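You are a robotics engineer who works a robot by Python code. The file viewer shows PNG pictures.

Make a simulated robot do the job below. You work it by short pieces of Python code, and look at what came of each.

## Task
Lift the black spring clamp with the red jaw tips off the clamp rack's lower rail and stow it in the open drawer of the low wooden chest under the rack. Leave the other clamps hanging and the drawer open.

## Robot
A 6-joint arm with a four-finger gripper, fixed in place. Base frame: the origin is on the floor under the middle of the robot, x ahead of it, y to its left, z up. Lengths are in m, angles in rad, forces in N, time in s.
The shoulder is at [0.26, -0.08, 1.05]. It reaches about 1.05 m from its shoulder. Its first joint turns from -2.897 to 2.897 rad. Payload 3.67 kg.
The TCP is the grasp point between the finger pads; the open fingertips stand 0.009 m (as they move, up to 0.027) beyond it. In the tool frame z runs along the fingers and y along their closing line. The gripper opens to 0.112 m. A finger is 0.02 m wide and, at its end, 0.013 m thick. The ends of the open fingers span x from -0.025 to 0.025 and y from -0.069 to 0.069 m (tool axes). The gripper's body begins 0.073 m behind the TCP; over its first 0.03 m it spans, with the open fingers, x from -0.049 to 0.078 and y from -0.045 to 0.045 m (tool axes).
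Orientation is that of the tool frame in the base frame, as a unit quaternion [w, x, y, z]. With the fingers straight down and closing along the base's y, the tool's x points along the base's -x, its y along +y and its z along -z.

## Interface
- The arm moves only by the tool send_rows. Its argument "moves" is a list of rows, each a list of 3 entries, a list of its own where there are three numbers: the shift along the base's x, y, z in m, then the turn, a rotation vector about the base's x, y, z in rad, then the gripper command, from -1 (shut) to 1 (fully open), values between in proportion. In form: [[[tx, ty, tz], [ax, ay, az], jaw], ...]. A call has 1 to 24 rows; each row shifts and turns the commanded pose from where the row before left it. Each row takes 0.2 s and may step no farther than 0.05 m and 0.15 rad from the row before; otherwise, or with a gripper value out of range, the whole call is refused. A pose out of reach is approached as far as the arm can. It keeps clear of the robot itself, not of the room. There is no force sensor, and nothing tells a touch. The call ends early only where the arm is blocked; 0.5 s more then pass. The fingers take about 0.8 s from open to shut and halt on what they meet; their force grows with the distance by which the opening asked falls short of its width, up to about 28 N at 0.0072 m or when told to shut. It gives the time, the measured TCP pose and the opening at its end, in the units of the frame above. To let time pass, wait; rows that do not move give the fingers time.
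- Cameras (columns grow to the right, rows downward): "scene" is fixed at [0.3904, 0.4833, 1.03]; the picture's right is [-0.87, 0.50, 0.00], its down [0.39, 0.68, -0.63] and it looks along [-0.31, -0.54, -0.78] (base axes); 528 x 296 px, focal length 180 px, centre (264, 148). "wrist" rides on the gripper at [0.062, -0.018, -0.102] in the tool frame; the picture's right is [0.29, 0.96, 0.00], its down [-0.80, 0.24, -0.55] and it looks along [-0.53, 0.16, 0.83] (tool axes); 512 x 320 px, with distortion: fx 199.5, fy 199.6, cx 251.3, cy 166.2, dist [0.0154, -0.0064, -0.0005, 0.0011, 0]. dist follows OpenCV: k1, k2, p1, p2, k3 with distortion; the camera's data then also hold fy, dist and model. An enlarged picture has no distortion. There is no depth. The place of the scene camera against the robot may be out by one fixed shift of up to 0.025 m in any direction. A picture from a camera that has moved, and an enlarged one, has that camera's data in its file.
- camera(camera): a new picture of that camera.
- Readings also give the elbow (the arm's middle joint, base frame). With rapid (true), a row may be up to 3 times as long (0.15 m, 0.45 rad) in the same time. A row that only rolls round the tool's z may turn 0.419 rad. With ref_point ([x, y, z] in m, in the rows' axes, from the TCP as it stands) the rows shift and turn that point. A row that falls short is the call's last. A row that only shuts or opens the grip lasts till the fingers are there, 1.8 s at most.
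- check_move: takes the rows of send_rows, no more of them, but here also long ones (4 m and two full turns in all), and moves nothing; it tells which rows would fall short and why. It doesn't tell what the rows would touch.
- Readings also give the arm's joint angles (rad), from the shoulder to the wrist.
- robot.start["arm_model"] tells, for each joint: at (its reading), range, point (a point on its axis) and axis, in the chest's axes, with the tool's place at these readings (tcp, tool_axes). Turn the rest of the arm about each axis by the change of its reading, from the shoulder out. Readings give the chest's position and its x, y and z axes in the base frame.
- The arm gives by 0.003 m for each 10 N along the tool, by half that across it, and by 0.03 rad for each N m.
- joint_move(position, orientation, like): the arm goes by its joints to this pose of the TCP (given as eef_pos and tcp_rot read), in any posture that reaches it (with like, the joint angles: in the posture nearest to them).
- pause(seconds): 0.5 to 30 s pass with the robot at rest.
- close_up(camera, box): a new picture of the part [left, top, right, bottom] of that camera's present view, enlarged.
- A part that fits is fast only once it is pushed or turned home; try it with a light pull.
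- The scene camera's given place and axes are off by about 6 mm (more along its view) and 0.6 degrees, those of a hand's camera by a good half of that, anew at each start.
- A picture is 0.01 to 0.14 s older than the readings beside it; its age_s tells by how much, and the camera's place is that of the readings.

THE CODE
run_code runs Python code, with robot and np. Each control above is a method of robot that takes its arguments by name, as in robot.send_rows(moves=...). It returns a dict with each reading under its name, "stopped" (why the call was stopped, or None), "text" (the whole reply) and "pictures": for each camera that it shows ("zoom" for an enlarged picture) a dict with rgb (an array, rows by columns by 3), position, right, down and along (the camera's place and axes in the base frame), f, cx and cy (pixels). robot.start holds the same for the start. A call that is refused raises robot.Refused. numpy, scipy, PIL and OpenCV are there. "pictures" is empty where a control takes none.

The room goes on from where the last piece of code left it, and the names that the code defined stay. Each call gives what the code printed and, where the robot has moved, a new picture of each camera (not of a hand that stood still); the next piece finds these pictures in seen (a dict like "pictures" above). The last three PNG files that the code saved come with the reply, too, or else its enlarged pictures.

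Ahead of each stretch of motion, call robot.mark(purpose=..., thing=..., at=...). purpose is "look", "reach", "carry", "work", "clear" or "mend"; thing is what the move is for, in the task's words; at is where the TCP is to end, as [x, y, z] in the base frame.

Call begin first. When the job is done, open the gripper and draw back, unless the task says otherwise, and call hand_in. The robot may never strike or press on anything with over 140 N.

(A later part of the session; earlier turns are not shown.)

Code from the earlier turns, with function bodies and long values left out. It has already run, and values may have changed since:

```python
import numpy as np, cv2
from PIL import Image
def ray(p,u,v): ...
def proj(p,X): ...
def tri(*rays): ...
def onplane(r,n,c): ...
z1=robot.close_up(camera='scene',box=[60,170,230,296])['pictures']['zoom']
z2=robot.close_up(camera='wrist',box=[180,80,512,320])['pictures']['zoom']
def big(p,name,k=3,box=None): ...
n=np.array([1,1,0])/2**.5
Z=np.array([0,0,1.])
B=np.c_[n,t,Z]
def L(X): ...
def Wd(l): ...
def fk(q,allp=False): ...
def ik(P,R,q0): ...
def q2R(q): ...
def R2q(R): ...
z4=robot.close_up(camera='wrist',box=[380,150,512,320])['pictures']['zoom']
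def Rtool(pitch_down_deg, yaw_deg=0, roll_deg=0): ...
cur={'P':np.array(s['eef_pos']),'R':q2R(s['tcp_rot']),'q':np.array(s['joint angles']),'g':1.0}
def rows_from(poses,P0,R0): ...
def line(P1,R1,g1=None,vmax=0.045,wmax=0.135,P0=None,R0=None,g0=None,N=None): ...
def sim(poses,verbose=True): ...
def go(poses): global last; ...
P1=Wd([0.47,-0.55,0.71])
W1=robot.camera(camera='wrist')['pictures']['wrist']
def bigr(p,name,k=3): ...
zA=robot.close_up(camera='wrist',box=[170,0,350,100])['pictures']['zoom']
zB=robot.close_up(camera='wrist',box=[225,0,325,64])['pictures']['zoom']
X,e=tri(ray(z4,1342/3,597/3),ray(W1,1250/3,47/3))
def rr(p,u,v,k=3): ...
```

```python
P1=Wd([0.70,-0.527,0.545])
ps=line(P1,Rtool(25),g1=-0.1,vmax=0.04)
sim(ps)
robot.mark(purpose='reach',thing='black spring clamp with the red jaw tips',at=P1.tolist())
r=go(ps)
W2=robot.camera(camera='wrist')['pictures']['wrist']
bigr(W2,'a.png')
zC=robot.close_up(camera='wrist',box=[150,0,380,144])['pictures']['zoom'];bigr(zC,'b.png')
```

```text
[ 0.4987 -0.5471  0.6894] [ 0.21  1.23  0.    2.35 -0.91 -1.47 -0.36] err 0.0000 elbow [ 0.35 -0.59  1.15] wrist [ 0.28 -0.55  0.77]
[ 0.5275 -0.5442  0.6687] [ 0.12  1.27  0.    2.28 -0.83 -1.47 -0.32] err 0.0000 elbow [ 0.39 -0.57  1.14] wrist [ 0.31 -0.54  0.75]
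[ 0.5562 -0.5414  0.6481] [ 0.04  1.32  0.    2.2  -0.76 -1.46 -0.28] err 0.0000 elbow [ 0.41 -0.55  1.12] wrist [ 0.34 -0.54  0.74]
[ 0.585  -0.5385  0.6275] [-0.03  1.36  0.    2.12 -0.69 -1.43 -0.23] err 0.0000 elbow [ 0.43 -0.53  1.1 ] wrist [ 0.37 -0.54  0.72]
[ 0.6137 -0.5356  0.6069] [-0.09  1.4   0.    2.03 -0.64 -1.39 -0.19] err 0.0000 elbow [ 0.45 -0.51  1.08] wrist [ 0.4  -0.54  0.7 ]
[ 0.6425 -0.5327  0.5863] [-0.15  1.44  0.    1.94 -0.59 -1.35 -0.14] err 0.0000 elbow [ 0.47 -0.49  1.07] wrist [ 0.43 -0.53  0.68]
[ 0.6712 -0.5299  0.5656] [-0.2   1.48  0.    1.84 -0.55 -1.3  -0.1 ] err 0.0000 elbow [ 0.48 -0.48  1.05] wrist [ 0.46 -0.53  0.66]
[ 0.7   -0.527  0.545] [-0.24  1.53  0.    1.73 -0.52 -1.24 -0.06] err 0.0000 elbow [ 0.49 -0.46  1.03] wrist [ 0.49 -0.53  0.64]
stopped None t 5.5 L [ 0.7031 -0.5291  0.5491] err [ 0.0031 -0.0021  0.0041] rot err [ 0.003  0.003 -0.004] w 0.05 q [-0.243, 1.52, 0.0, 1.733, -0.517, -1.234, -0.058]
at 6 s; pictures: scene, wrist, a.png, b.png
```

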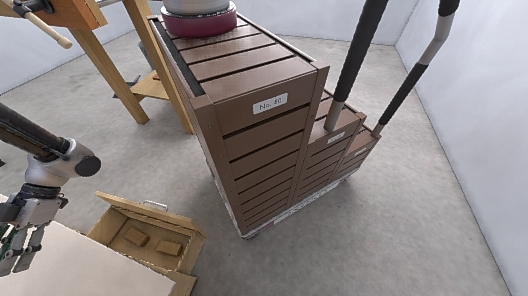

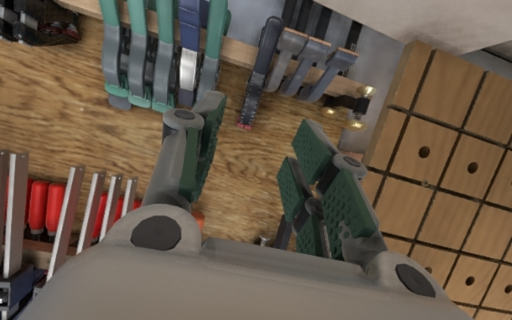

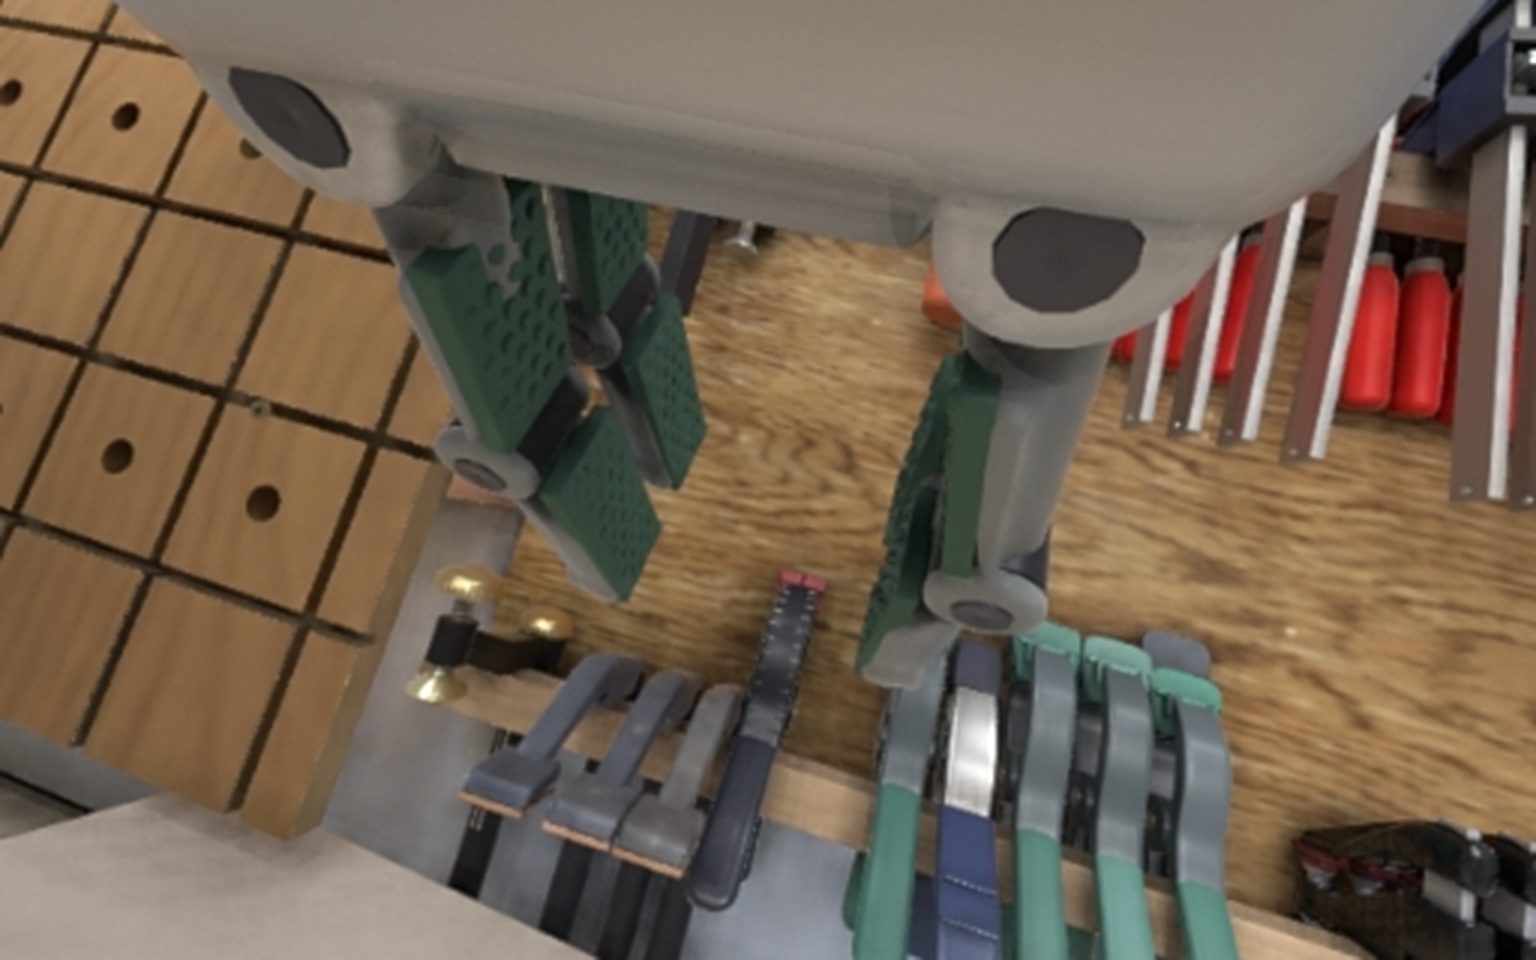

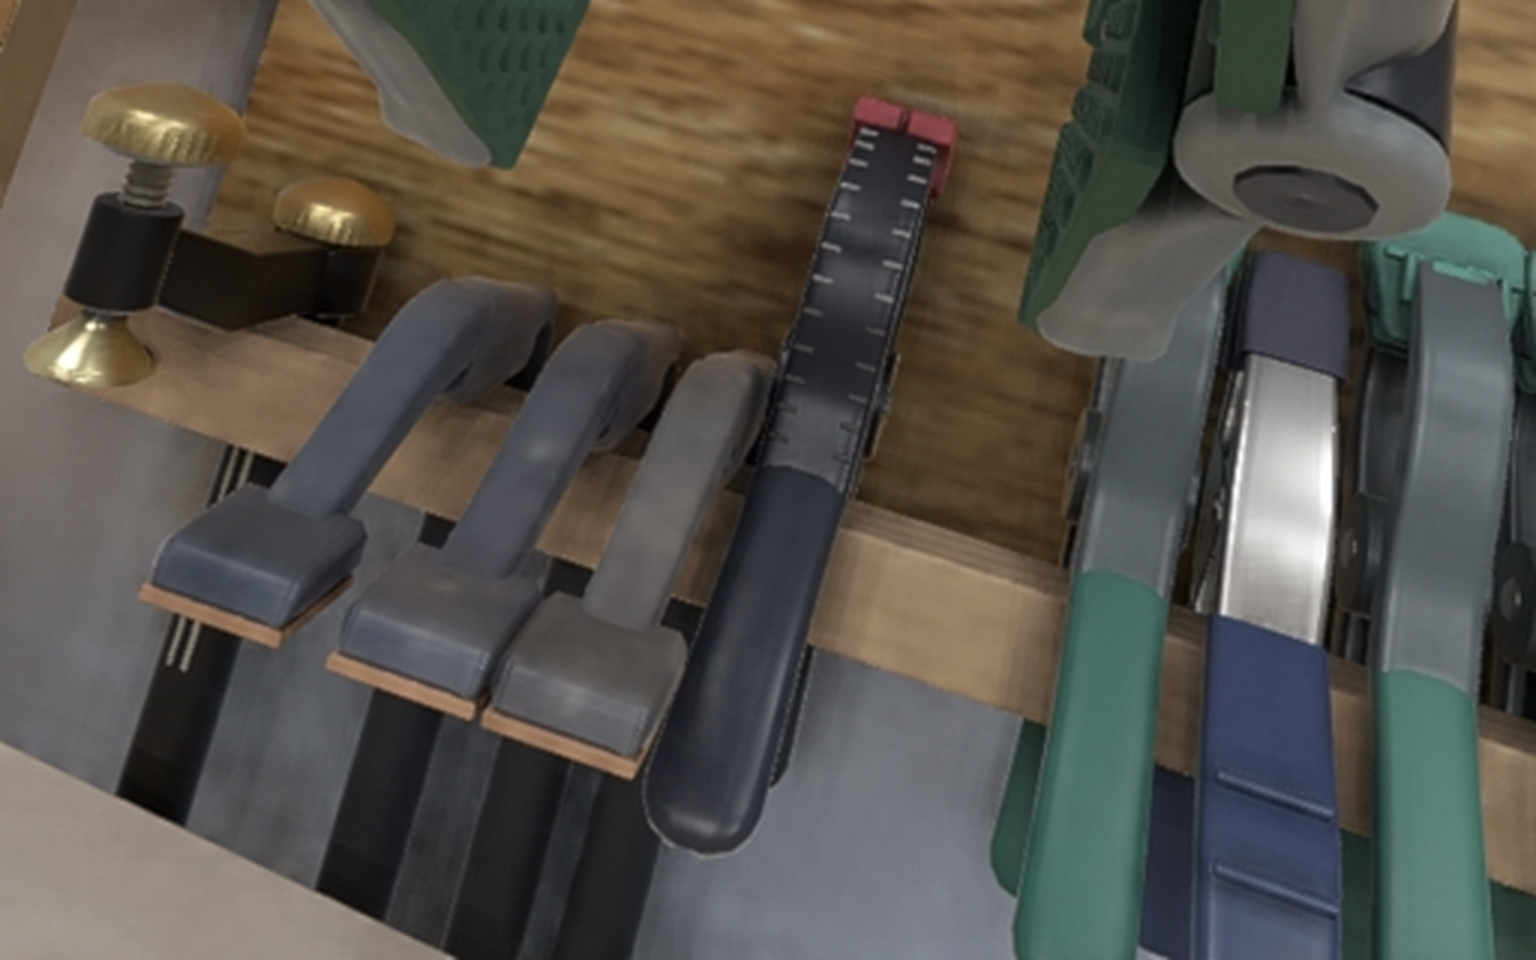

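```python
zD=robot.close_up(camera='wrist',box=[0,0,110,69])['pictures']['zoom'];bigr(zD,'a.png')
zE=robot.close_up(camera='wrist',box=[190,55,320,136])['pictures']['zoom'];bigr(zE,'b.png')
print(W2['position'],L(W2['position']))
prs=[('tipL',(868,100),(860,97)),('tipR',(1005,145),(957,122)),('tick1L',(872,175),(868,131)),('tick1R',(952,202),(927,148)),
('tick4L',(838,275),(849,186)),('tick4R',(920,302),(910,203)),('tick7L',(794,424),(822,279)),('tick7R',(877,453),(884,296)),
('tick12L',(728,662),(779,439)),('tick12R',(812,692),(846,458)),('gripL',(705,705),(765,465)),('gripR',(812,745),(842,492)),('pivR',(888,590),(886,405)),
('greenpiv',(1135,690),(1075,465)),('greengrip',(1130,868),(1088,571)),('greytop',(700,478),(745,352)),('brassback',(100,240),(333,205))]
for nm,a,b in prs:
    X,e=tri(rr(zB,*a),rr(zC,*b));print(nm,L(X),e)
```

```text
[0.7996 0.0263 0.536 ] [ 0.584  -0.5468  0.536 ]
tipL [ 0.9122 -0.5111  0.5213] [0.0002, 0.0002]
tipR [ 0.9112 -0.5354  0.5218] [0.0001, 0.0001]
tick1L [ 0.8978 -0.5165  0.515 ] [0.0002, 0.0002]
tick1R [ 0.8982 -0.5304  0.5149] [0.0004, 0.0004]
tick4L [ 0.8864 -0.5165  0.5031] [0.0003, 0.0003]
tick4R [ 0.8865 -0.5303  0.5032] [0.0004, 0.0004]
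tick7L [ 0.879  -0.5166  0.4836] [0.0004, 0.0004]
tick7R [ 0.8775 -0.5304  0.4842] [0.0004, 0.0004]
tick12L [ 0.8779 -0.5164  0.45  ] [0.0004, 0.0004]
tick12R [ 0.8743 -0.5307  0.4517] [0.0008, 0.0008]
gripL [ 0.8731 -0.5153  0.4457] [0.0005, 0.0005]
gripR [ 0.8747 -0.5321  0.4449] [0.0003, 0.0003]
pivR [ 0.9002 -0.5358  0.4576] [0.0001, 0.0001]
greenpiv [ 0.8901 -0.5776  0.4601] [0.0006, 0.0006]
greengrip [ 0.867  -0.5823  0.4477] [0.0004, 0.0004]
greytop [ 0.9252 -0.4985  0.4534] [0.0002, 0.0002]
brassback [ 0.9161 -0.3879  0.46  ] [0.0001, 0.0001]
at 6 s; pictures: a.png, b.png
```

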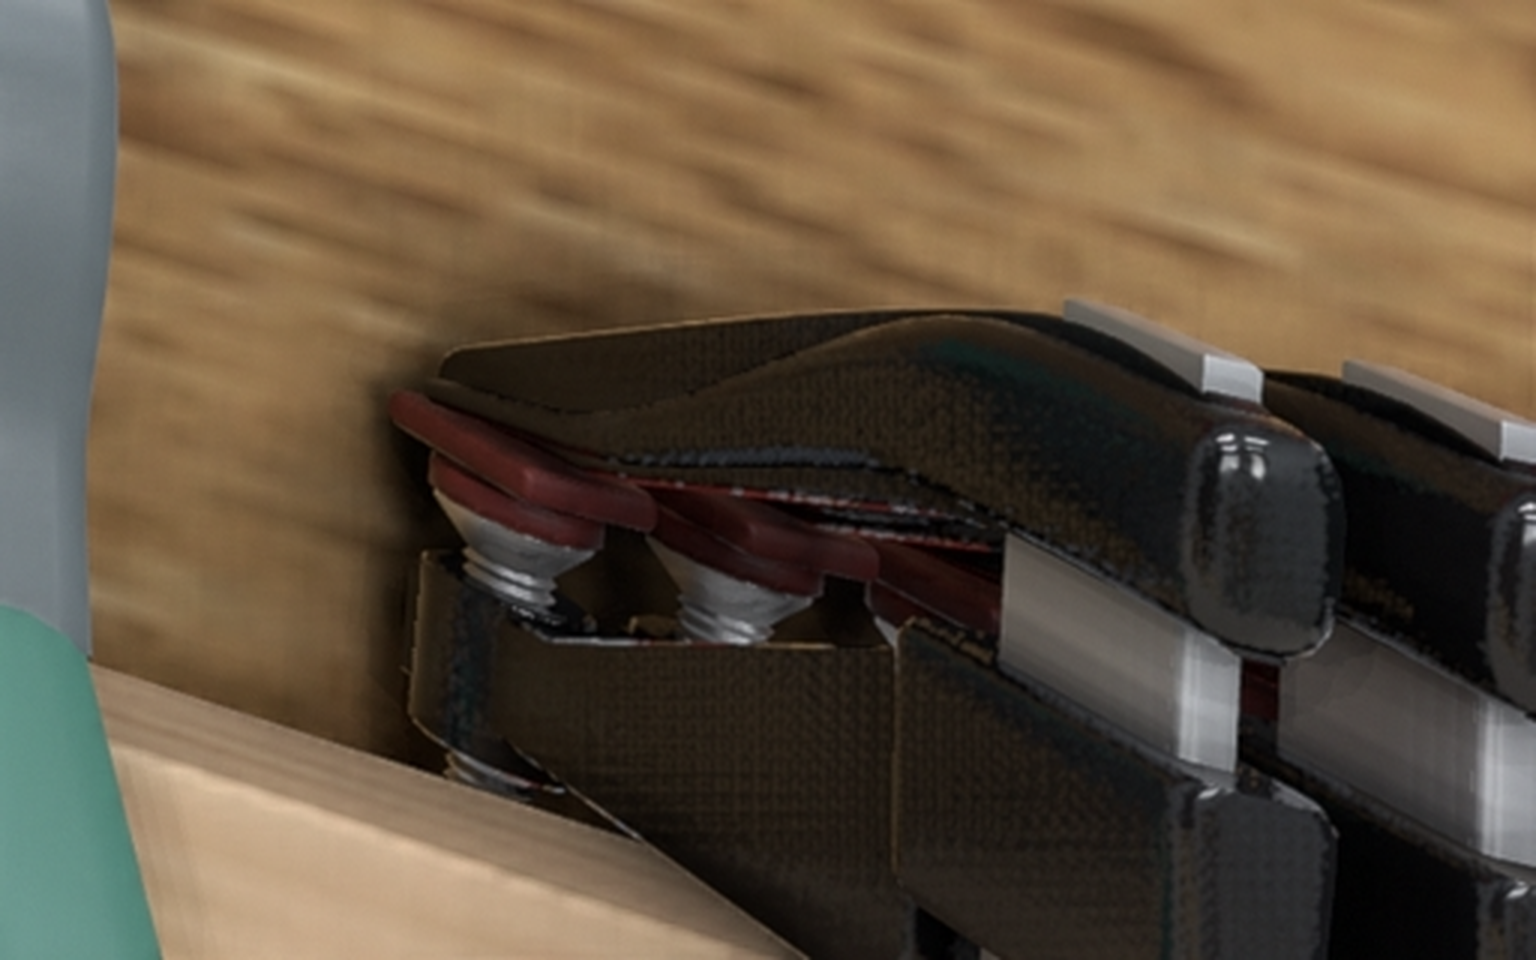

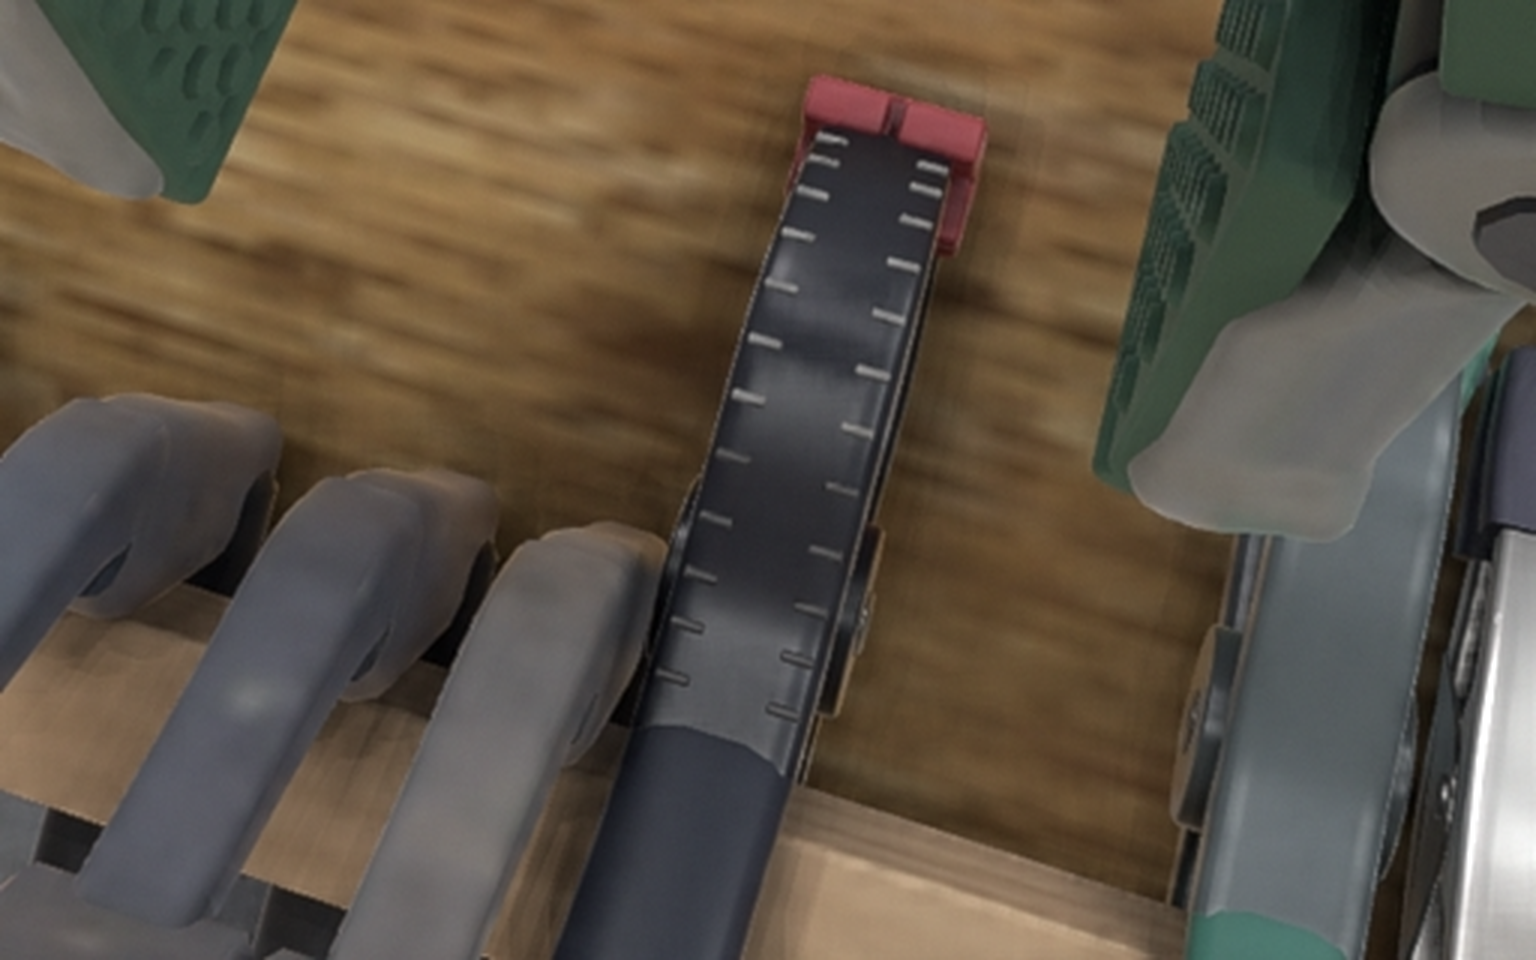

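```python
def ortho(p,axis,c,ur,vr,res=0.0005):
    # rectified view on plane; axis 'n': u=-t, v=z ; axis 'z': u=-t, v=n
    us=np.arange(ur[0],ur[1],res);vs=np.arange(vr[1],vr[0],-res)
    U,V=np.meshgrid(us,vs)
    l=np.stack([np.full_like(U,c),-U,V],-1) if axis=='n' else np.stack([V,-U,np.full_like(U,c)],-1)
    px=proj(p,l.reshape(-1,3)@B.T).reshape(U.shape+(2,)).astype(np.float32)
    return cv2.remap(p['rgb'],px[...,0],px[...,1],cv2.INTER_CUBIC)
for c in np.arange(0.92,1.0,0.005):
    a=cv2.cvtColor(ortho(W1,'n',c,(0.49,0.57),(0.54,0.62),0.001),cv2.COLOR_RGB2GRAY).astype(float);b=cv2.cvtColor(ortho(W2,'n',c,(0.49,0.57),(0.54,0.62),0.001),cv2.COLOR_RGB2GRAY).astype(float)
    b=cv2.GaussianBlur(b,(0,0),1.2);a-=cv2.GaussianBlur(a,(0,0),8);b-=cv2.GaussianBlur(b,(0,0),8)
    print(round(c,3),round(np.corrcoef(a.ravel(),b.ravel())[0,1],2),end=' | ')
print()
# upper clamps
for nm,a,b in [('bar1',(1170,247),(1138,425)),('bar2',(1255,292),(1186,435)),('bar3',(1325,310),(1240,443)),('bar4',(1405,332),(1305,463)),('orange2',(1092,92),(950,325))]:
    X,e=tri(rr(zA,*a),rr(W2,*b));print(nm,L(X),e)
# pads in tool frame
Pm=np.array(last['eef_pos']);Rm=q2R(last['tcp_rot'])
def tool(X): return (X-Pm)@Rm
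for nm,px in [('low tip out',(625,600)),('low tip in',(661,525)),('low base out',(540,492)),('low base in',(598,407)),('up tip a',(678,488)),('up tip b',(706,428)),('up base',(620,350)),('up base b',(672,292))]:
    print(nm,tool(onplane(rr(W2,*px),Rm[:,1],Rm[:,1]@Pm+0.025)))
print('cam',tool(W2['position']))
for nm,px in [('handle end',(700,852)),('back handle end',(780,785)),('rail top front',(840,528)),('rail top back',(850,502)),('rail bottom',(812,648))]:
    o,d=rr(zC,*px);print(nm,[L(onplane((o,d),n,c))[[0,1,2]].round(3).tolist() for c in (0.84,0.86,0.89,0.91,0.93)])
for px in [(165,795),(590,958),(0,845)]:
    print('white',L(onplane(rr(W2,*px),Z,0.321)))
```

```text
0.92 0.3 | 0.925 0.55 | 0.93 0.66 | 0.935 0.55 | 0.94 0.31 | 0.945 0.08 | 0.95 -0.05 | 0.955 -0.09 | 0.96 -0.05 | 0.965 0.01 | 0.97 0.05 | 0.975 0.06 | 0.98 0.03 | 0.985 -0.02 | 0.99 -0.06 | 0.995 -0.1 | 
bar1 [ 0.8325 -0.6331  0.6217] [0.0108, 0.0108]
bar2 [ 0.8294 -0.6526  0.6193] [0.0074, 0.0074]
bar3 [ 0.8259 -0.6696  0.62  ] [0.0077, 0.0077]
bar4 [ 0.8254 -0.6903  0.6189] [0.0095, 0.0095]
orange2 [ 0.8679 -0.5815  0.6576] [0.0163, 0.0163]
low tip out [0.029  0.025  0.0159]
low tip in [0.0106 0.025  0.0167]
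low base out [ 0.0317  0.025  -0.032 ]
low base in [ 0.0151  0.025  -0.0305]
up tip a [0.0007 0.025  0.0166]
up tip b [-0.0176  0.025   0.0168]
up base [ 0.0057  0.025  -0.0335]
up base b [-0.0138  0.025  -0.029 ]
cam [ 0.0621 -0.0183 -0.1024]
handle end [[0.84, -0.526, 0.391], [0.86, -0.524, 0.38], [0.89, -0.521, 0.363], [0.91, -0.52, 0.351], [0.93, -0.518, 0.34]]
back handle end [[0.84, -0.536, 0.406], [0.86, -0.535, 0.396], [0.89, -0.534, 0.38], [0.91, -0.533, 0.37], [0.93, -0.532, 0.36]]
rail top front [[0.84, -0.535, 0.45], [0.86, -0.534, 0.443], [0.89, -0.533, 0.433], [0.91, -0.532, 0.426], [0.93, -0.531, 0.419]]
rail top back [[0.84, -0.536, 0.455], [0.86, -0.535, 0.448], [0.89, -0.534, 0.439], [0.91, -0.533, 0.432], [0.93, -0.532, 0.426]]
rail bottom [[0.84, -0.536, 0.429], [0.86, -0.535, 0.421], [0.89, -0.534, 0.408], [0.91, -0.533, 0.4], [0.93, -0.532, 0.391]]
white [ 0.8932 -0.2221  0.321 ]
white [ 0.8968 -0.4707  0.321 ]
white [ 0.8303 -0.218   0.321 ]
at 6 s; pictures: none, as the robot has not moved
```

```python
def r3(p,u,v,k=3): return ray(p,(u+.5)/k-.5,(v+.5)/k-.5)
for nm,px in [('low tip L',(625,600)),('low tip R',(860,670)),('knuckle L',(472,472)),('knuckle R',(980,615)),('hub L',(290,117)),('hub R',(1067,258))]:
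    print(nm,tool(onplane(rr(W2,*px),Rm[:,0],Rm[:,0]@Pm+(0.025 if 'hub' not in nm else 0.03))))
for nm,px in [('inner corner top',(562,268)),('inner corner bot',(672,337)),('front floor edge R',(1112,470)),('side top front L',(552,252)),('side top front R',(1150,425)),('side top inner R',(1135,437)),('panel inner top L',(436,166)),('panel inner top R',(1112,370))]:
    print(nm,[L(onplane(r3(z1,*px),n,c)).round(3).tolist() for c in (0.495,0.51)])
for nm,px in [('side floor back L',(530,540)),('inner corner bot',(672,337)),('side top back L',(378,462)),('side top front L',(552,252)),('side top back R',(1008,712)),('side top inner R',(1135,437)),('rail R',(950,705)),('rail L',(620,590)),('carc R',(1157,757))]:
    print(nm,[L(onplane(r3(z1,*px),Z,c)).round(3).tolist() for c in (0.06,0.10,0.14,0.2,0.3)])
for nm,a,b in [('side top back L',(378,462),(545,575)),('side back R',(1008,712),(1100,385))]:
    X,e=tri(r3(z1,*a),r3(z2,*b));print(nm,L(X),e)
zF=robot.close_up(camera='scene',box=[85,185,215,296])['pictures']['zoom'];big(zF,'a.png')
zG=robot.close_up(camera='scene',box=[0,150,260,296])['pictures']['zoom'];big(zG,'b.png')
```

```text
low tip L [0.025  0.0302 0.0302]
low tip R [ 0.025  -0.0249  0.0295]
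knuckle L [ 0.025   0.0471 -0.0169]
knuckle R [ 0.025  -0.0378 -0.0161]
hub L [ 0.03    0.0276 -0.0802]
hub R [ 0.03   -0.0258 -0.0802]
inner corner top [[0.495, -0.774, 0.119], [0.51, -0.672, 0.23]]
inner corner bot [[0.495, -0.807, -0.063], [0.51, -0.701, 0.07]]
front floor edge R [[0.495, -0.381, -0.027], [0.51, -0.326, 0.102]]
side top front L [[0.495, -0.739, 0.174], [0.51, -0.641, 0.279]]
side top front R [[0.495, -0.268, 0.217], [0.51, -0.227, 0.316]]
side top inner R [[0.495, -0.298, 0.157], [0.51, -0.254, 0.264]]
panel inner top L [[0.495, -0.683, 0.344], [0.51, -0.592, 0.428]]
panel inner top R [[0.495, -0.248, 0.344], [0.51, -0.21, 0.428]]
side floor back L [[0.648, -0.705, 0.06], [0.647, -0.673, 0.1], [0.646, -0.641, 0.14], [0.644, -0.594, 0.2], [0.641, -0.514, 0.3]]
inner corner bot [[0.509, -0.709, 0.06], [0.513, -0.677, 0.1], [0.518, -0.645, 0.14], [0.525, -0.597, 0.2], [0.536, -0.517, 0.3]]
side top back L [[0.636, -0.847, 0.06], [0.635, -0.81, 0.1], [0.634, -0.772, 0.14], [0.633, -0.715, 0.2], [0.631, -0.621, 0.3]]
side top front L [[0.479, -0.846, 0.06], [0.484, -0.808, 0.1], [0.49, -0.771, 0.14], [0.499, -0.714, 0.2], [0.513, -0.62, 0.3]]
side top back R [[0.649, -0.336, 0.06], [0.648, -0.319, 0.1], [0.646, -0.303, 0.14], [0.644, -0.278, 0.2], [0.641, -0.236, 0.3]]
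side top inner R [[0.481, -0.339, 0.06], [0.487, -0.322, 0.1], [0.493, -0.306, 0.14], [0.501, -0.281, 0.2], [0.515, -0.239, 0.3]]
rail R [[0.655, -0.373, 0.06], [0.654, -0.355, 0.1], [0.652, -0.337, 0.14], [0.65, -0.31, 0.2], [0.646, -0.265, 0.3]]
rail L [[0.657, -0.623, 0.06], [0.655, -0.595, 0.1], [0.654, -0.567, 0.14], [0.651, -0.524, 0.2], [0.647, -0.453, 0.3]]
carc R [[0.645, -0.233, 0.06], [0.644, -0.221, 0.1], [0.643, -0.209, 0.14], [0.641, -0.19, 0.2], [0.639, -0.159, 0.3]]
side top back L [ 0.6337 -0.7033  0.2165] [0.0026, 0.0026]
side back R [ 0.6479 -0.2799  0.2068] [0.0058, 0.0058]
at 6 s; pictures: a.png, b.png
```

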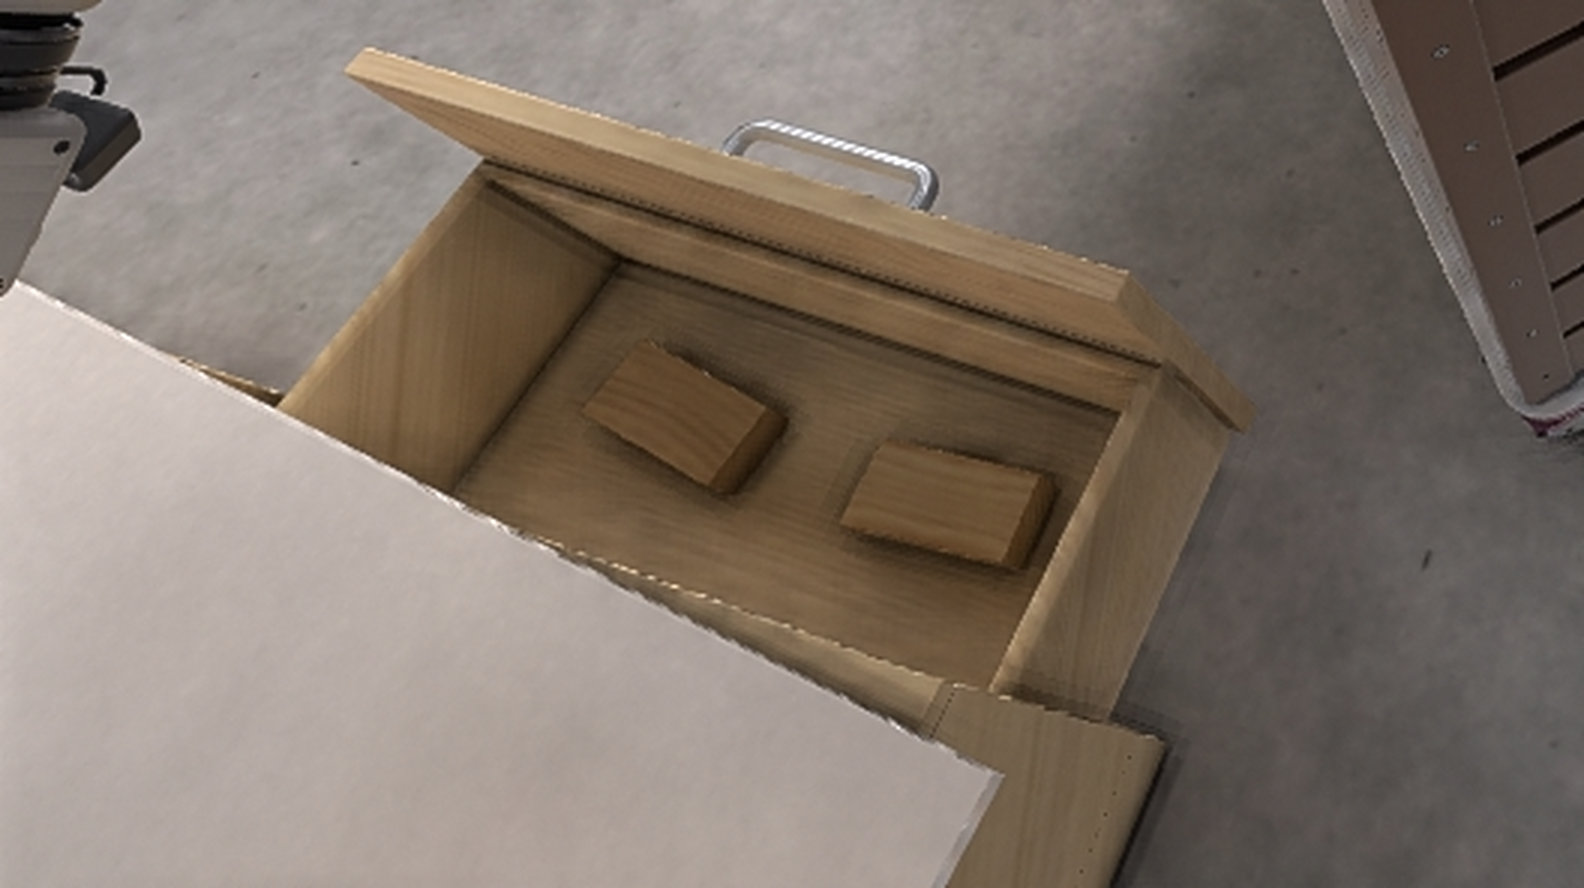

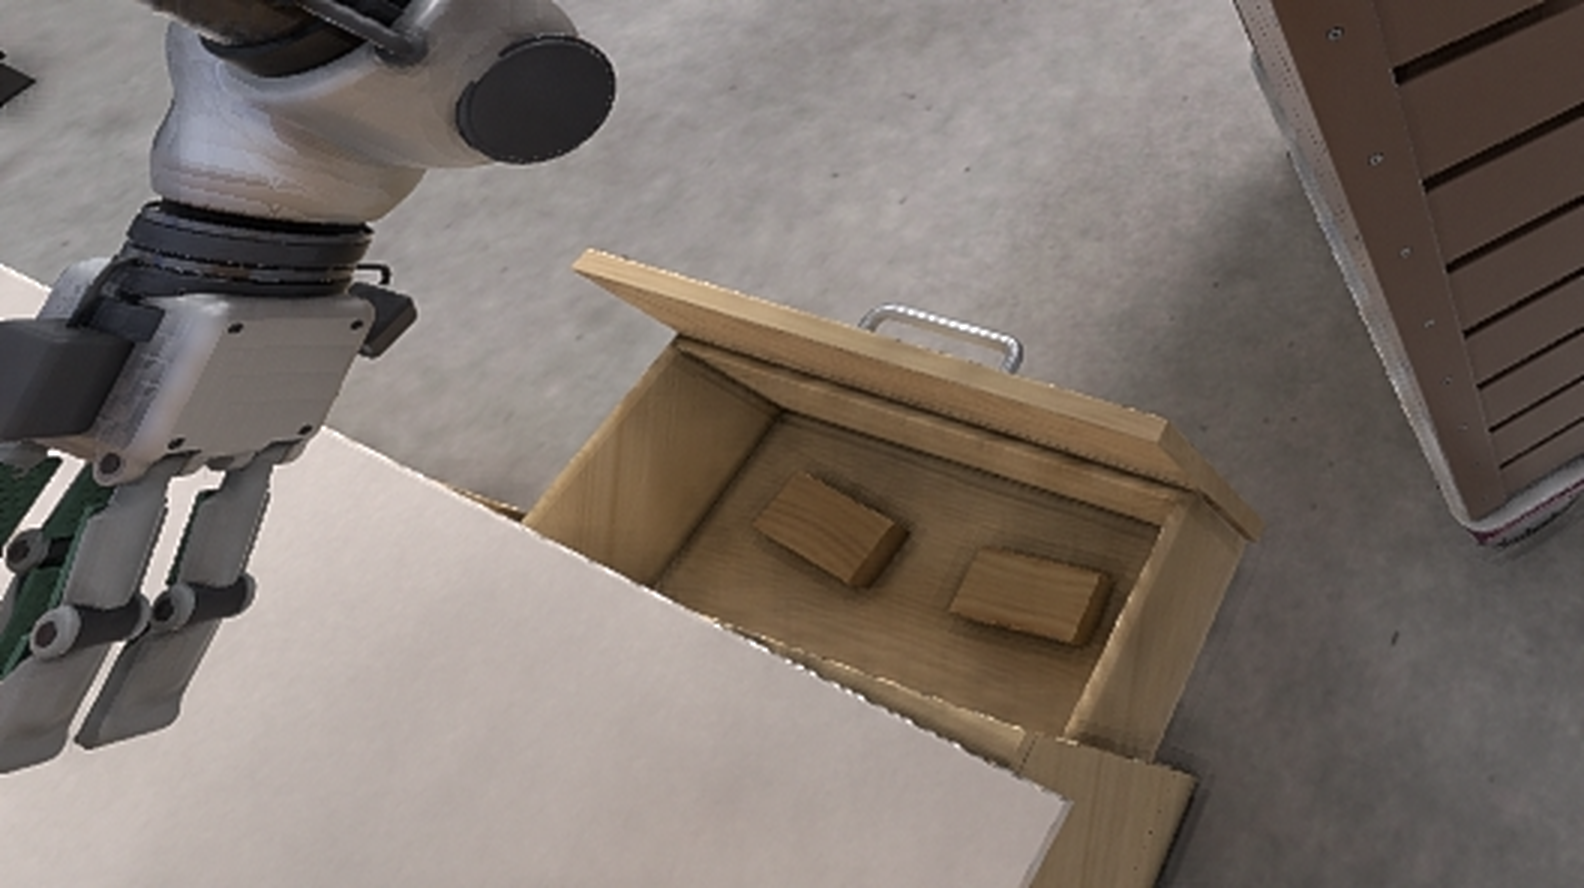

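```python
for nm,a,b in [('grey hump',(640,565),(700,368)),('grey2 hump',(470,505),(590,328))]:
    X,e=tri(rr(zB,*a),rr(zC,*b));print(nm,L(X),e)
for nm,pp in [('b1',[(650,342),(772,408),(712,487),(582,410)]),('b2',[(886,441),(1040,473),(1004,565),(840,525)])]:
    print(nm,[L(onplane(r3(zF,*px),Z,0.09)).round(3).tolist() for px in pp])
Rg=Rtool(25);G=Wd([0.886,-0.526,0.503])
gw=lambda w:-1+2*w/0.112
P1=G-Rg[:,2]*0.075
ps=line(P1,Rg,g1=gw(0.039),vmax=0.03)
robot.mark(purpose='reach',thing='black spring clamp with the red jaw tips',at=G.tolist())
r=go(ps)
W3=robot.camera(camera='wrist')['pictures']['wrist']
zH=robot.close_up(camera='wrist',box=[130,30,400,200])['pictures']['zoom'];bigr(zH,'b.png')
```

```text
grey hump [ 0.8704 -0.4988  0.4612] [0.001, 0.001]
grey2 hump [ 0.8694 -0.4726  0.4619] [0.0006, 0.0006]
b1 [[0.547, -0.629, 0.09], [0.56, -0.532, 0.09], [0.605, -0.538, 0.09], [0.591, -0.642, 0.09]]
b2 [[0.558, -0.455, 0.09], [0.549, -0.357, 0.09], [0.596, -0.352, 0.09], [0.603, -0.454, 0.09]]
stopped None t 6.8 L [ 0.8183 -0.5265  0.5342] err [ 0.0002 -0.0005 -0.0005] rot err [ 0.003 -0.    -0.002] w 0.0384 q [-0.356, 1.604, 0.0, 1.382, -0.464, -1.0, 0.077]
at 7 s; pictures: scene, wrist, b.png
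```

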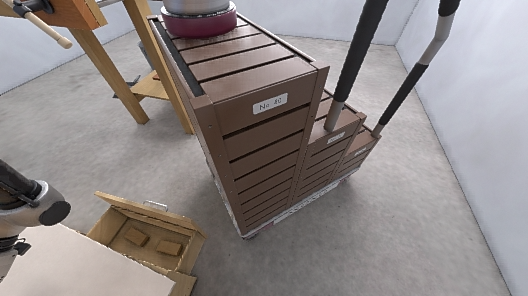

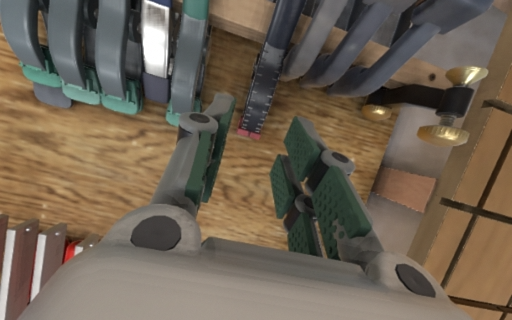

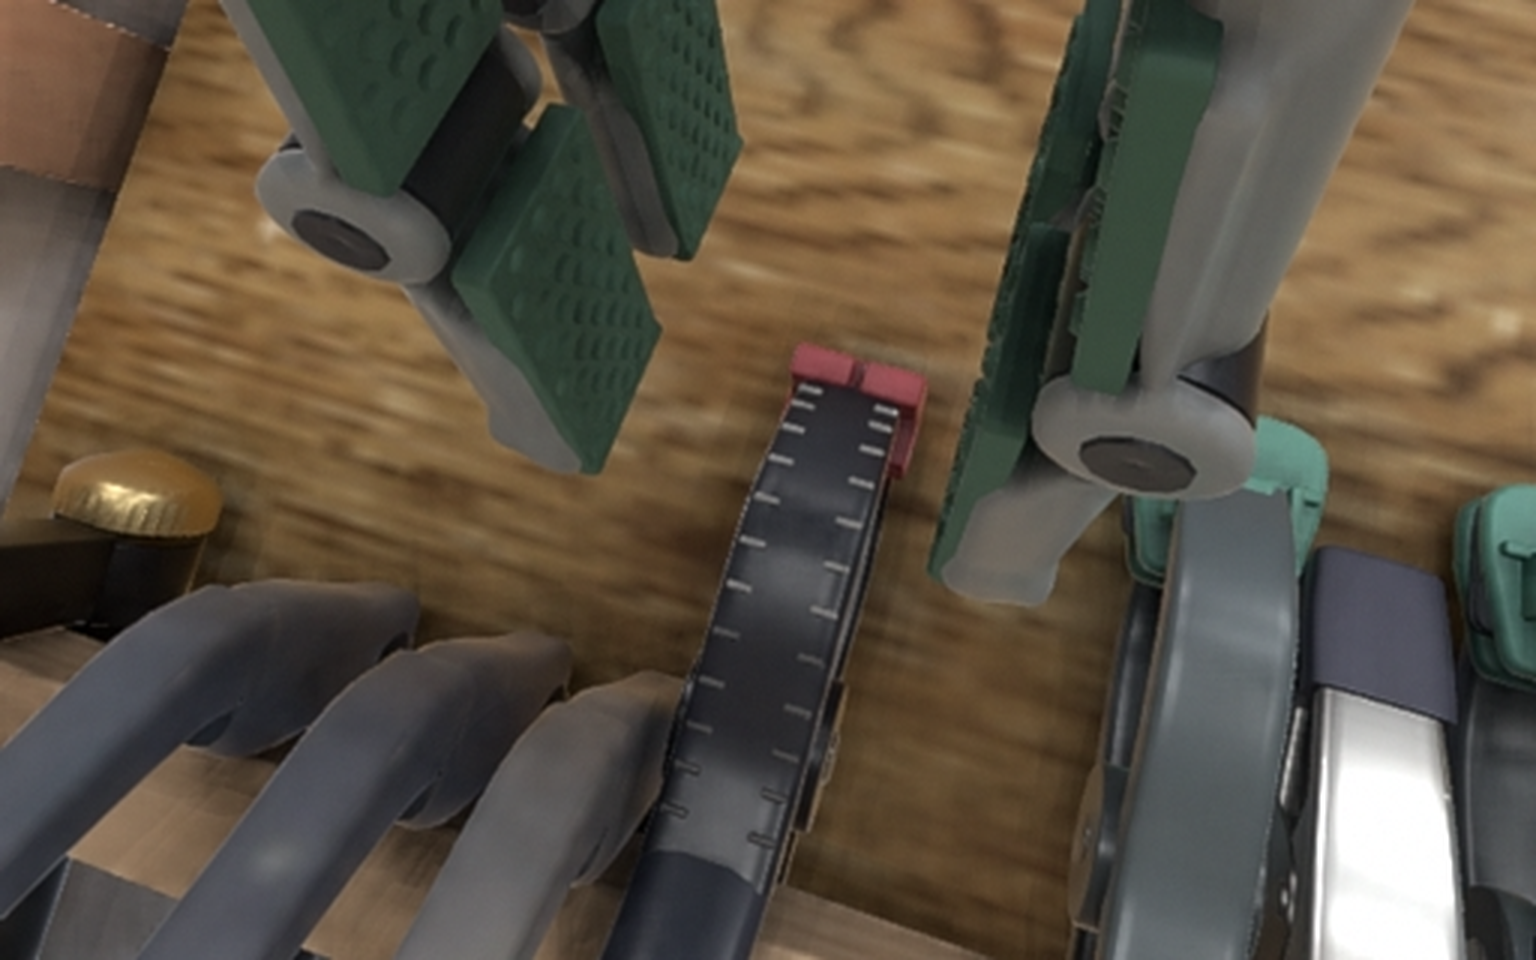

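```python
Pm=np.array(last['eef_pos']);Rm=q2R(last['tcp_rot'])
h={'tipL':(797,345),'tipR':(927,376),'tick1L':(810,389),'tick1R':(885,409),'tick4L':(780,459),'tick4R':(861,483),'tick7L':(738,586),'tick7R':(823,612),'tick12L':(672,808),'tick12R':(762,839),'gripL':(645,850),'gripR':(757,885),'pivR':(830,757),'greenpiv':(1090,835)}
for nm,a,b in prs:
    if nm in h:
        X,e=tri(rr(zB,*a),rr(zC,*b),rr(zH,*h[nm]));X2,e2=tri(rr(zC,*b),rr(zH,*h[nm]));print(nm,L(X),e,L(X2),'tool',tool(X))
for nm,px in [('low tip L',(598,473)),('low tip R',(930,575)),('knuckle L',(340,240)),('knuckle R',(1137,463)),('knuckle R out',(1255,440))]:
    print(nm,tool(onplane(rr(zH,*px),Rm[:,0],Rm[:,0]@Pm+0.025)))
X,e=tri(rr(zB,1215,300),rr(zH,1123,525));print('green pad left',L(X),e)
X,e=tri(rr(zB,700,478),rr(zC,745,352),rr(zH,650,672));print('grey back top',L(X),e)
X,e=tri(rr(zB,640,565),rr(zC,700,368),rr(zH,560,708));print('grey hump',L(X),e)
```

```text
tipL [ 0.9166 -0.5103  0.52  ] [0.0002, 0.0012, 0.0013] [ 0.9195 -0.5099  0.52  ] tool [-0.0285  0.0164  0.0951]
tipR [ 0.9157 -0.5352  0.5206] [0.0002, 0.001, 0.0008] [ 0.958  -0.5336  0.5197] tool [-0.0287 -0.0085  0.0941]
tick1L [ 0.9039 -0.516   0.5133] [0.0003, 0.0013, 0.0012] [ 0.9268 -0.5134  0.5121] tool [-0.017   0.0107  0.0865]
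tick1R [ 0.9036 -0.5301  0.5133] [0.0004, 0.0012, 0.0011] [ 0.9441 -0.5278  0.5112] tool [-0.017  -0.0034  0.0862]
tick4L [ 0.8918 -0.5159  0.5013] [0.0003, 0.0013, 0.0012] [ 0.8891 -0.5164  0.5016] tool [-0.0011  0.0107  0.0806]
tick4R [ 0.8924 -0.53    0.5013] [0.0005, 0.0014, 0.0013] [ 0.8864 -0.5307  0.5019] tool [-0.0013 -0.0034  0.0811]
tick7L [ 0.883  -0.5162  0.4818] [0.0004, 0.0012, 0.0014] [ 0.8569 -0.5197  0.4868] tool [0.0204 0.0104 0.0808]
tick7R [ 0.882  -0.5302  0.4822] [0.0006, 0.0012, 0.0016] [ 0.8326 -0.5337  0.4918] tool [ 0.0204 -0.0036  0.0797]
tick12L [ 0.8737 -0.5168  0.4509] [0.001, 0.0005, 0.0012] [ 0.8608 -0.5187  0.455 ] tool [0.0522 0.0097 0.0854]
tick12R [ 0.8697 -0.531   0.4527] [0.0013, 0.0008, 0.0013] [ 0.8549 -0.5324  0.4573] tool [ 0.0523 -0.0045  0.0809]
gripL [ 0.8656 -0.516   0.4479] [0.0012, 0.0006, 0.0012] [ 0.8545 -0.5179  0.4515] tool [0.0584 0.0104 0.0792]
gripR [ 0.869  -0.5323  0.4466] [0.0009, 0.0004, 0.0009] [ 0.8603 -0.5329  0.4494] tool [ 0.0581 -0.0059  0.0828]
pivR [ 0.9    -0.5359  0.4566] [0.001, 0.0009, 0.0019] [ 0.8646 -0.5374  0.4663] tool [ 0.036  -0.0093  0.1068]
greenpiv [ 0.8894 -0.5776  0.46  ] [0.0009, 0.0004, 0.0007] [ 0.8863 -0.5775  0.4605] tool [ 0.0372 -0.0511  0.0958]
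low tip L [0.025  0.0233 0.0314]
low tip R [ 0.025  -0.0184  0.032 ]
knuckle L [ 0.025   0.0392 -0.0158]
knuckle R [ 0.025  -0.0323 -0.0156]
knuckle R out [ 0.025  -0.0386 -0.0252]
green pad left [ 0.9307 -0.5769  0.5028] [0.0016, 0.0016]
grey back top [ 0.9225 -0.4985  0.4534] [0.0011, 0.0006, 0.0017]
grey hump [ 0.8645 -0.4995  0.4625] [0.0018, 0.0006, 0.0014]
at 7 s; pictures: none, as the robot has not moved
```

```python
G=Wd([0.887,-0.525,0.5025])
robot.mark(purpose='reach',thing='black spring clamp with the red jaw tips',at=G.tolist())
P0=cur['P'].copy()
ps=[(P0+(G-P0)*u,Rg,cur['g']) for u in (0.25,0.52,0.76,0.92,1.0)]
r=go(ps)
zI=robot.close_up(camera='wrist',box=[130,50,400,250])['pictures']['zoom'];bigr(zI,'b.png')
```

```text
stopped None t 8.1 L [ 0.889  -0.5264  0.5037] err [ 0.002  -0.0014  0.0012] rot err [ 0.003 -0.002 -0.003] w 0.0384 q [-0.405, 1.763, 0.0, 1.011, -0.483, -0.805, 0.187]
at 8 s; pictures: scene, wrist, b.png
```

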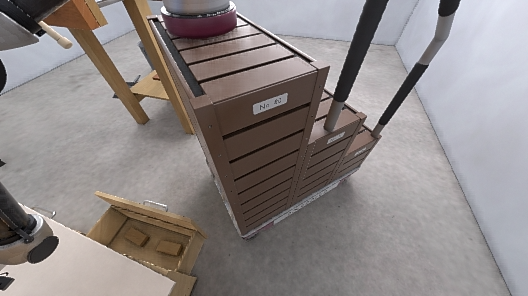

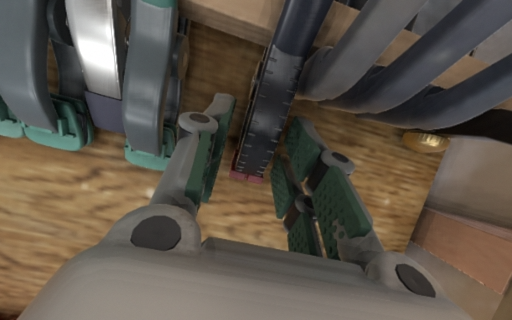

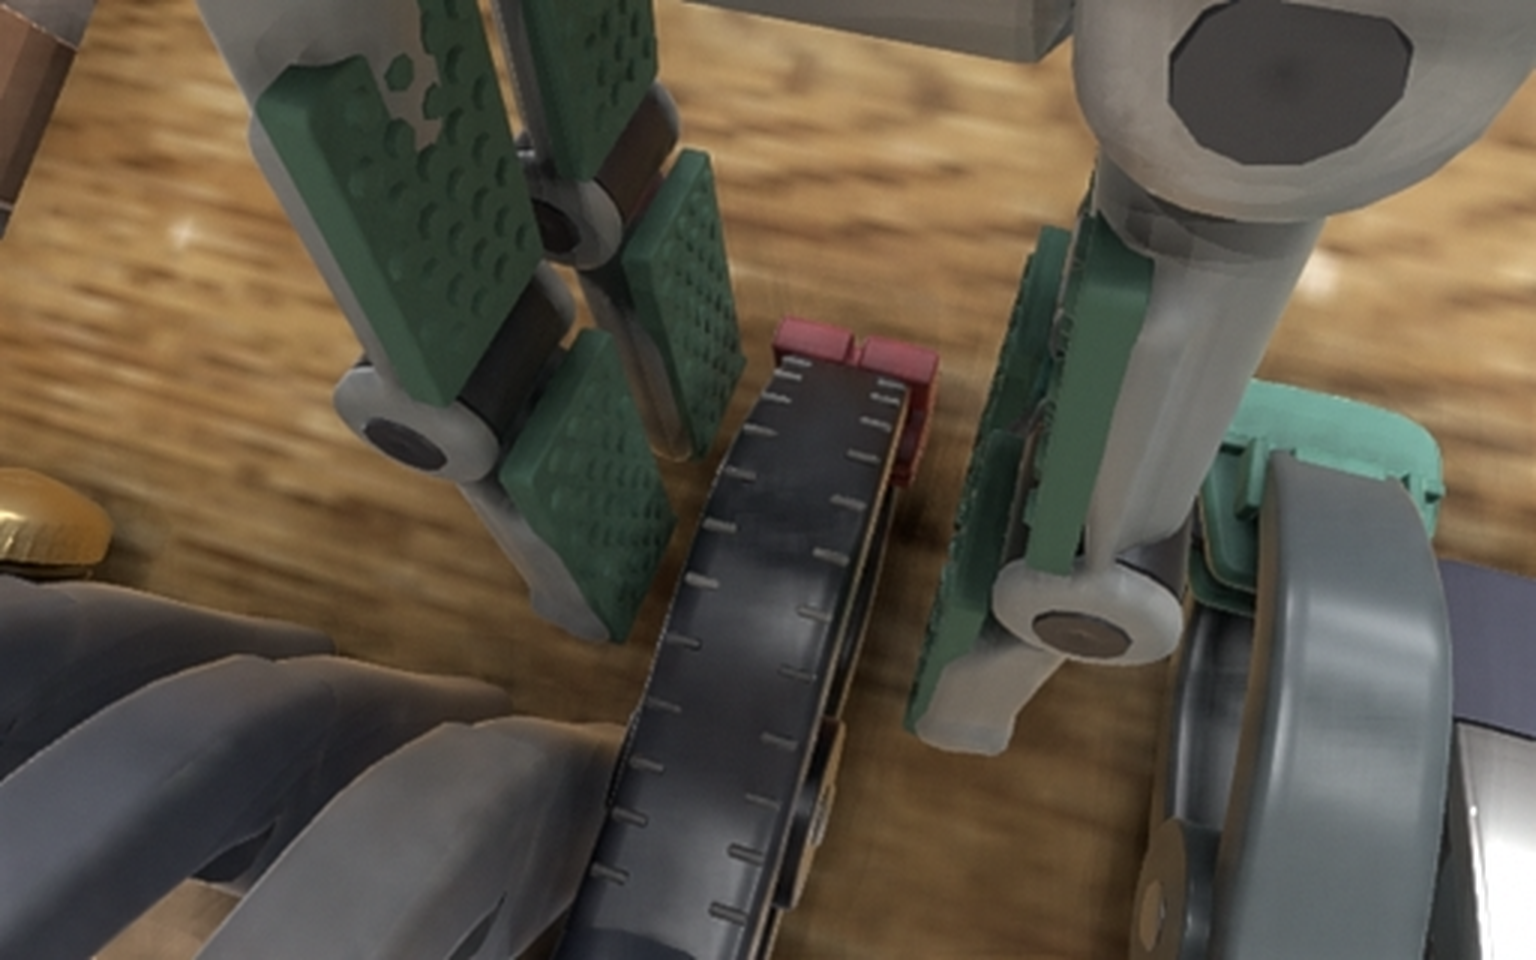

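```python
Pm=np.array(last['eef_pos']);Rm=q2R(last['tcp_rot'])
h2={'tipL':(785,318),'tipR':(940,354),'tick1L':(797,360),'tick1R':(890,383),'tick4L':(758,429),'tick4R':(863,456),'tick7L':(701,580),'tick7R':(812,614),'tick12L':(610,875),'tick12R':(728,912),'pivR':(825,815),'greenpiv':(1155,905)}
for nm,a,b in prs:
    if nm in h2:
        X,e=tri(rr(zB,*a),rr(zC,*b),rr(zH,*h[nm]),rr(zI,*h2[nm]));X2,e2=tri(rr(zI,*h2[nm]),rr(zH,*h[nm]));print(nm,L(X),e,L(X2),'tool',tool(X2))
X,e=tri(rr(zH,270,230),rr(zI,183,235));print('board spot',L(X),e)
X,e=tri(rr(zH,1503,322),rr(zI,1315,275));print('board spot',L(X),e)
```

```text
tipL [ 0.9134 -0.5107  0.5205] [0.0004, 0.0009, 0.0017, 0.0005] [ 0.9055 -0.5119  0.5192] tool [-0.0209  0.0145  0.0085]
tipR [ 0.9138 -0.5354  0.5209] [0.0002, 0.0008, 0.0011, 0.0003] [ 0.9072 -0.5357  0.5198] tool [-0.0223 -0.0093  0.0098]
tick1L [ 0.9039 -0.516   0.5133] [0.0004, 0.0013, 0.0012, 0.0002] [ 0.8986 -0.5171  0.5124] tool [-0.0119  0.0093  0.005 ]
tick1R [ 0.9038 -0.5301  0.5133] [0.0005, 0.0012, 0.0011, 0.0001] [ 0.899  -0.5305  0.5125] tool [-0.0122 -0.0041  0.0054]
tick4L [ 0.8922 -0.5159  0.5012] [0.0004, 0.0013, 0.0012, 0.0001] [ 0.8872 -0.5169  0.5007] tool [ 0.0035  0.0094 -0.0004]
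tick4R [ 0.8926 -0.5301  0.5012] [0.0006, 0.0013, 0.0013, 0.0003] [ 0.8861 -0.5308  0.5006] tool [ 0.004  -0.0045 -0.0013]
tick7L [ 0.8848 -0.516   0.4813] [0.0003, 0.0014, 0.0013, 0.0002] [ 0.8794 -0.517   0.4813] tool [0.0244 0.0093 0.0007]
tick7R [ 0.8855 -0.53    0.4812] [0.0005, 0.0016, 0.0013, 0.0004] [ 0.8794 -0.5306  0.4812] tool [ 0.0244 -0.0043  0.0008]
tick12L [ 0.878  -0.5164  0.4491] [0.001, 0.001, 0.0011, 0.0008] [ 0.885  -0.515   0.4454] tool [0.0546 0.0113 0.0208]
tick12R [ 0.8711 -0.531   0.4519] [0.0015, 0.0009, 0.0011, 0.0006] [ 0.8728 -0.531   0.4504] tool [ 0.0552 -0.0047  0.0077]
pivR [ 0.9038 -0.5359  0.4551] [0.001, 0.0015, 0.0016, 0.0009] [ 0.8903 -0.5369  0.4579] tool [ 0.041  -0.0106  0.0204]
greenpiv [ 0.8938 -0.5778  0.4586] [0.0007, 0.0008, 0.001, 0.0007] [ 0.8994 -0.5791  0.4567] tool [ 0.0382 -0.0527  0.0293]
board spot [ 0.9323 -0.3858  0.513 ] [0.0005, 0.0005]
board spot [ 0.8605 -0.59    0.5371] [0.0207, 0.0207]
at 8 s; pictures: none, as the robot has not moved
```

```python
r=go([(cur['P'],cur['R'],-1.0)])
zJ=robot.close_up(camera='wrist',box=[130,50,400,250])['pictures']['zoom'];bigr(zJ,'b.png')
```

```text
stopped None t 8.9 L [ 0.8861 -0.5252  0.5031] err [-0.0009 -0.0002  0.0006] rot err [ 0.003 -0.002 -0.003] w 0.0244 q [-0.405, 1.761, 0.0, 1.014, -0.482, -0.805, 0.183]
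at 9 s; pictures: scene, wrist, b.png
```

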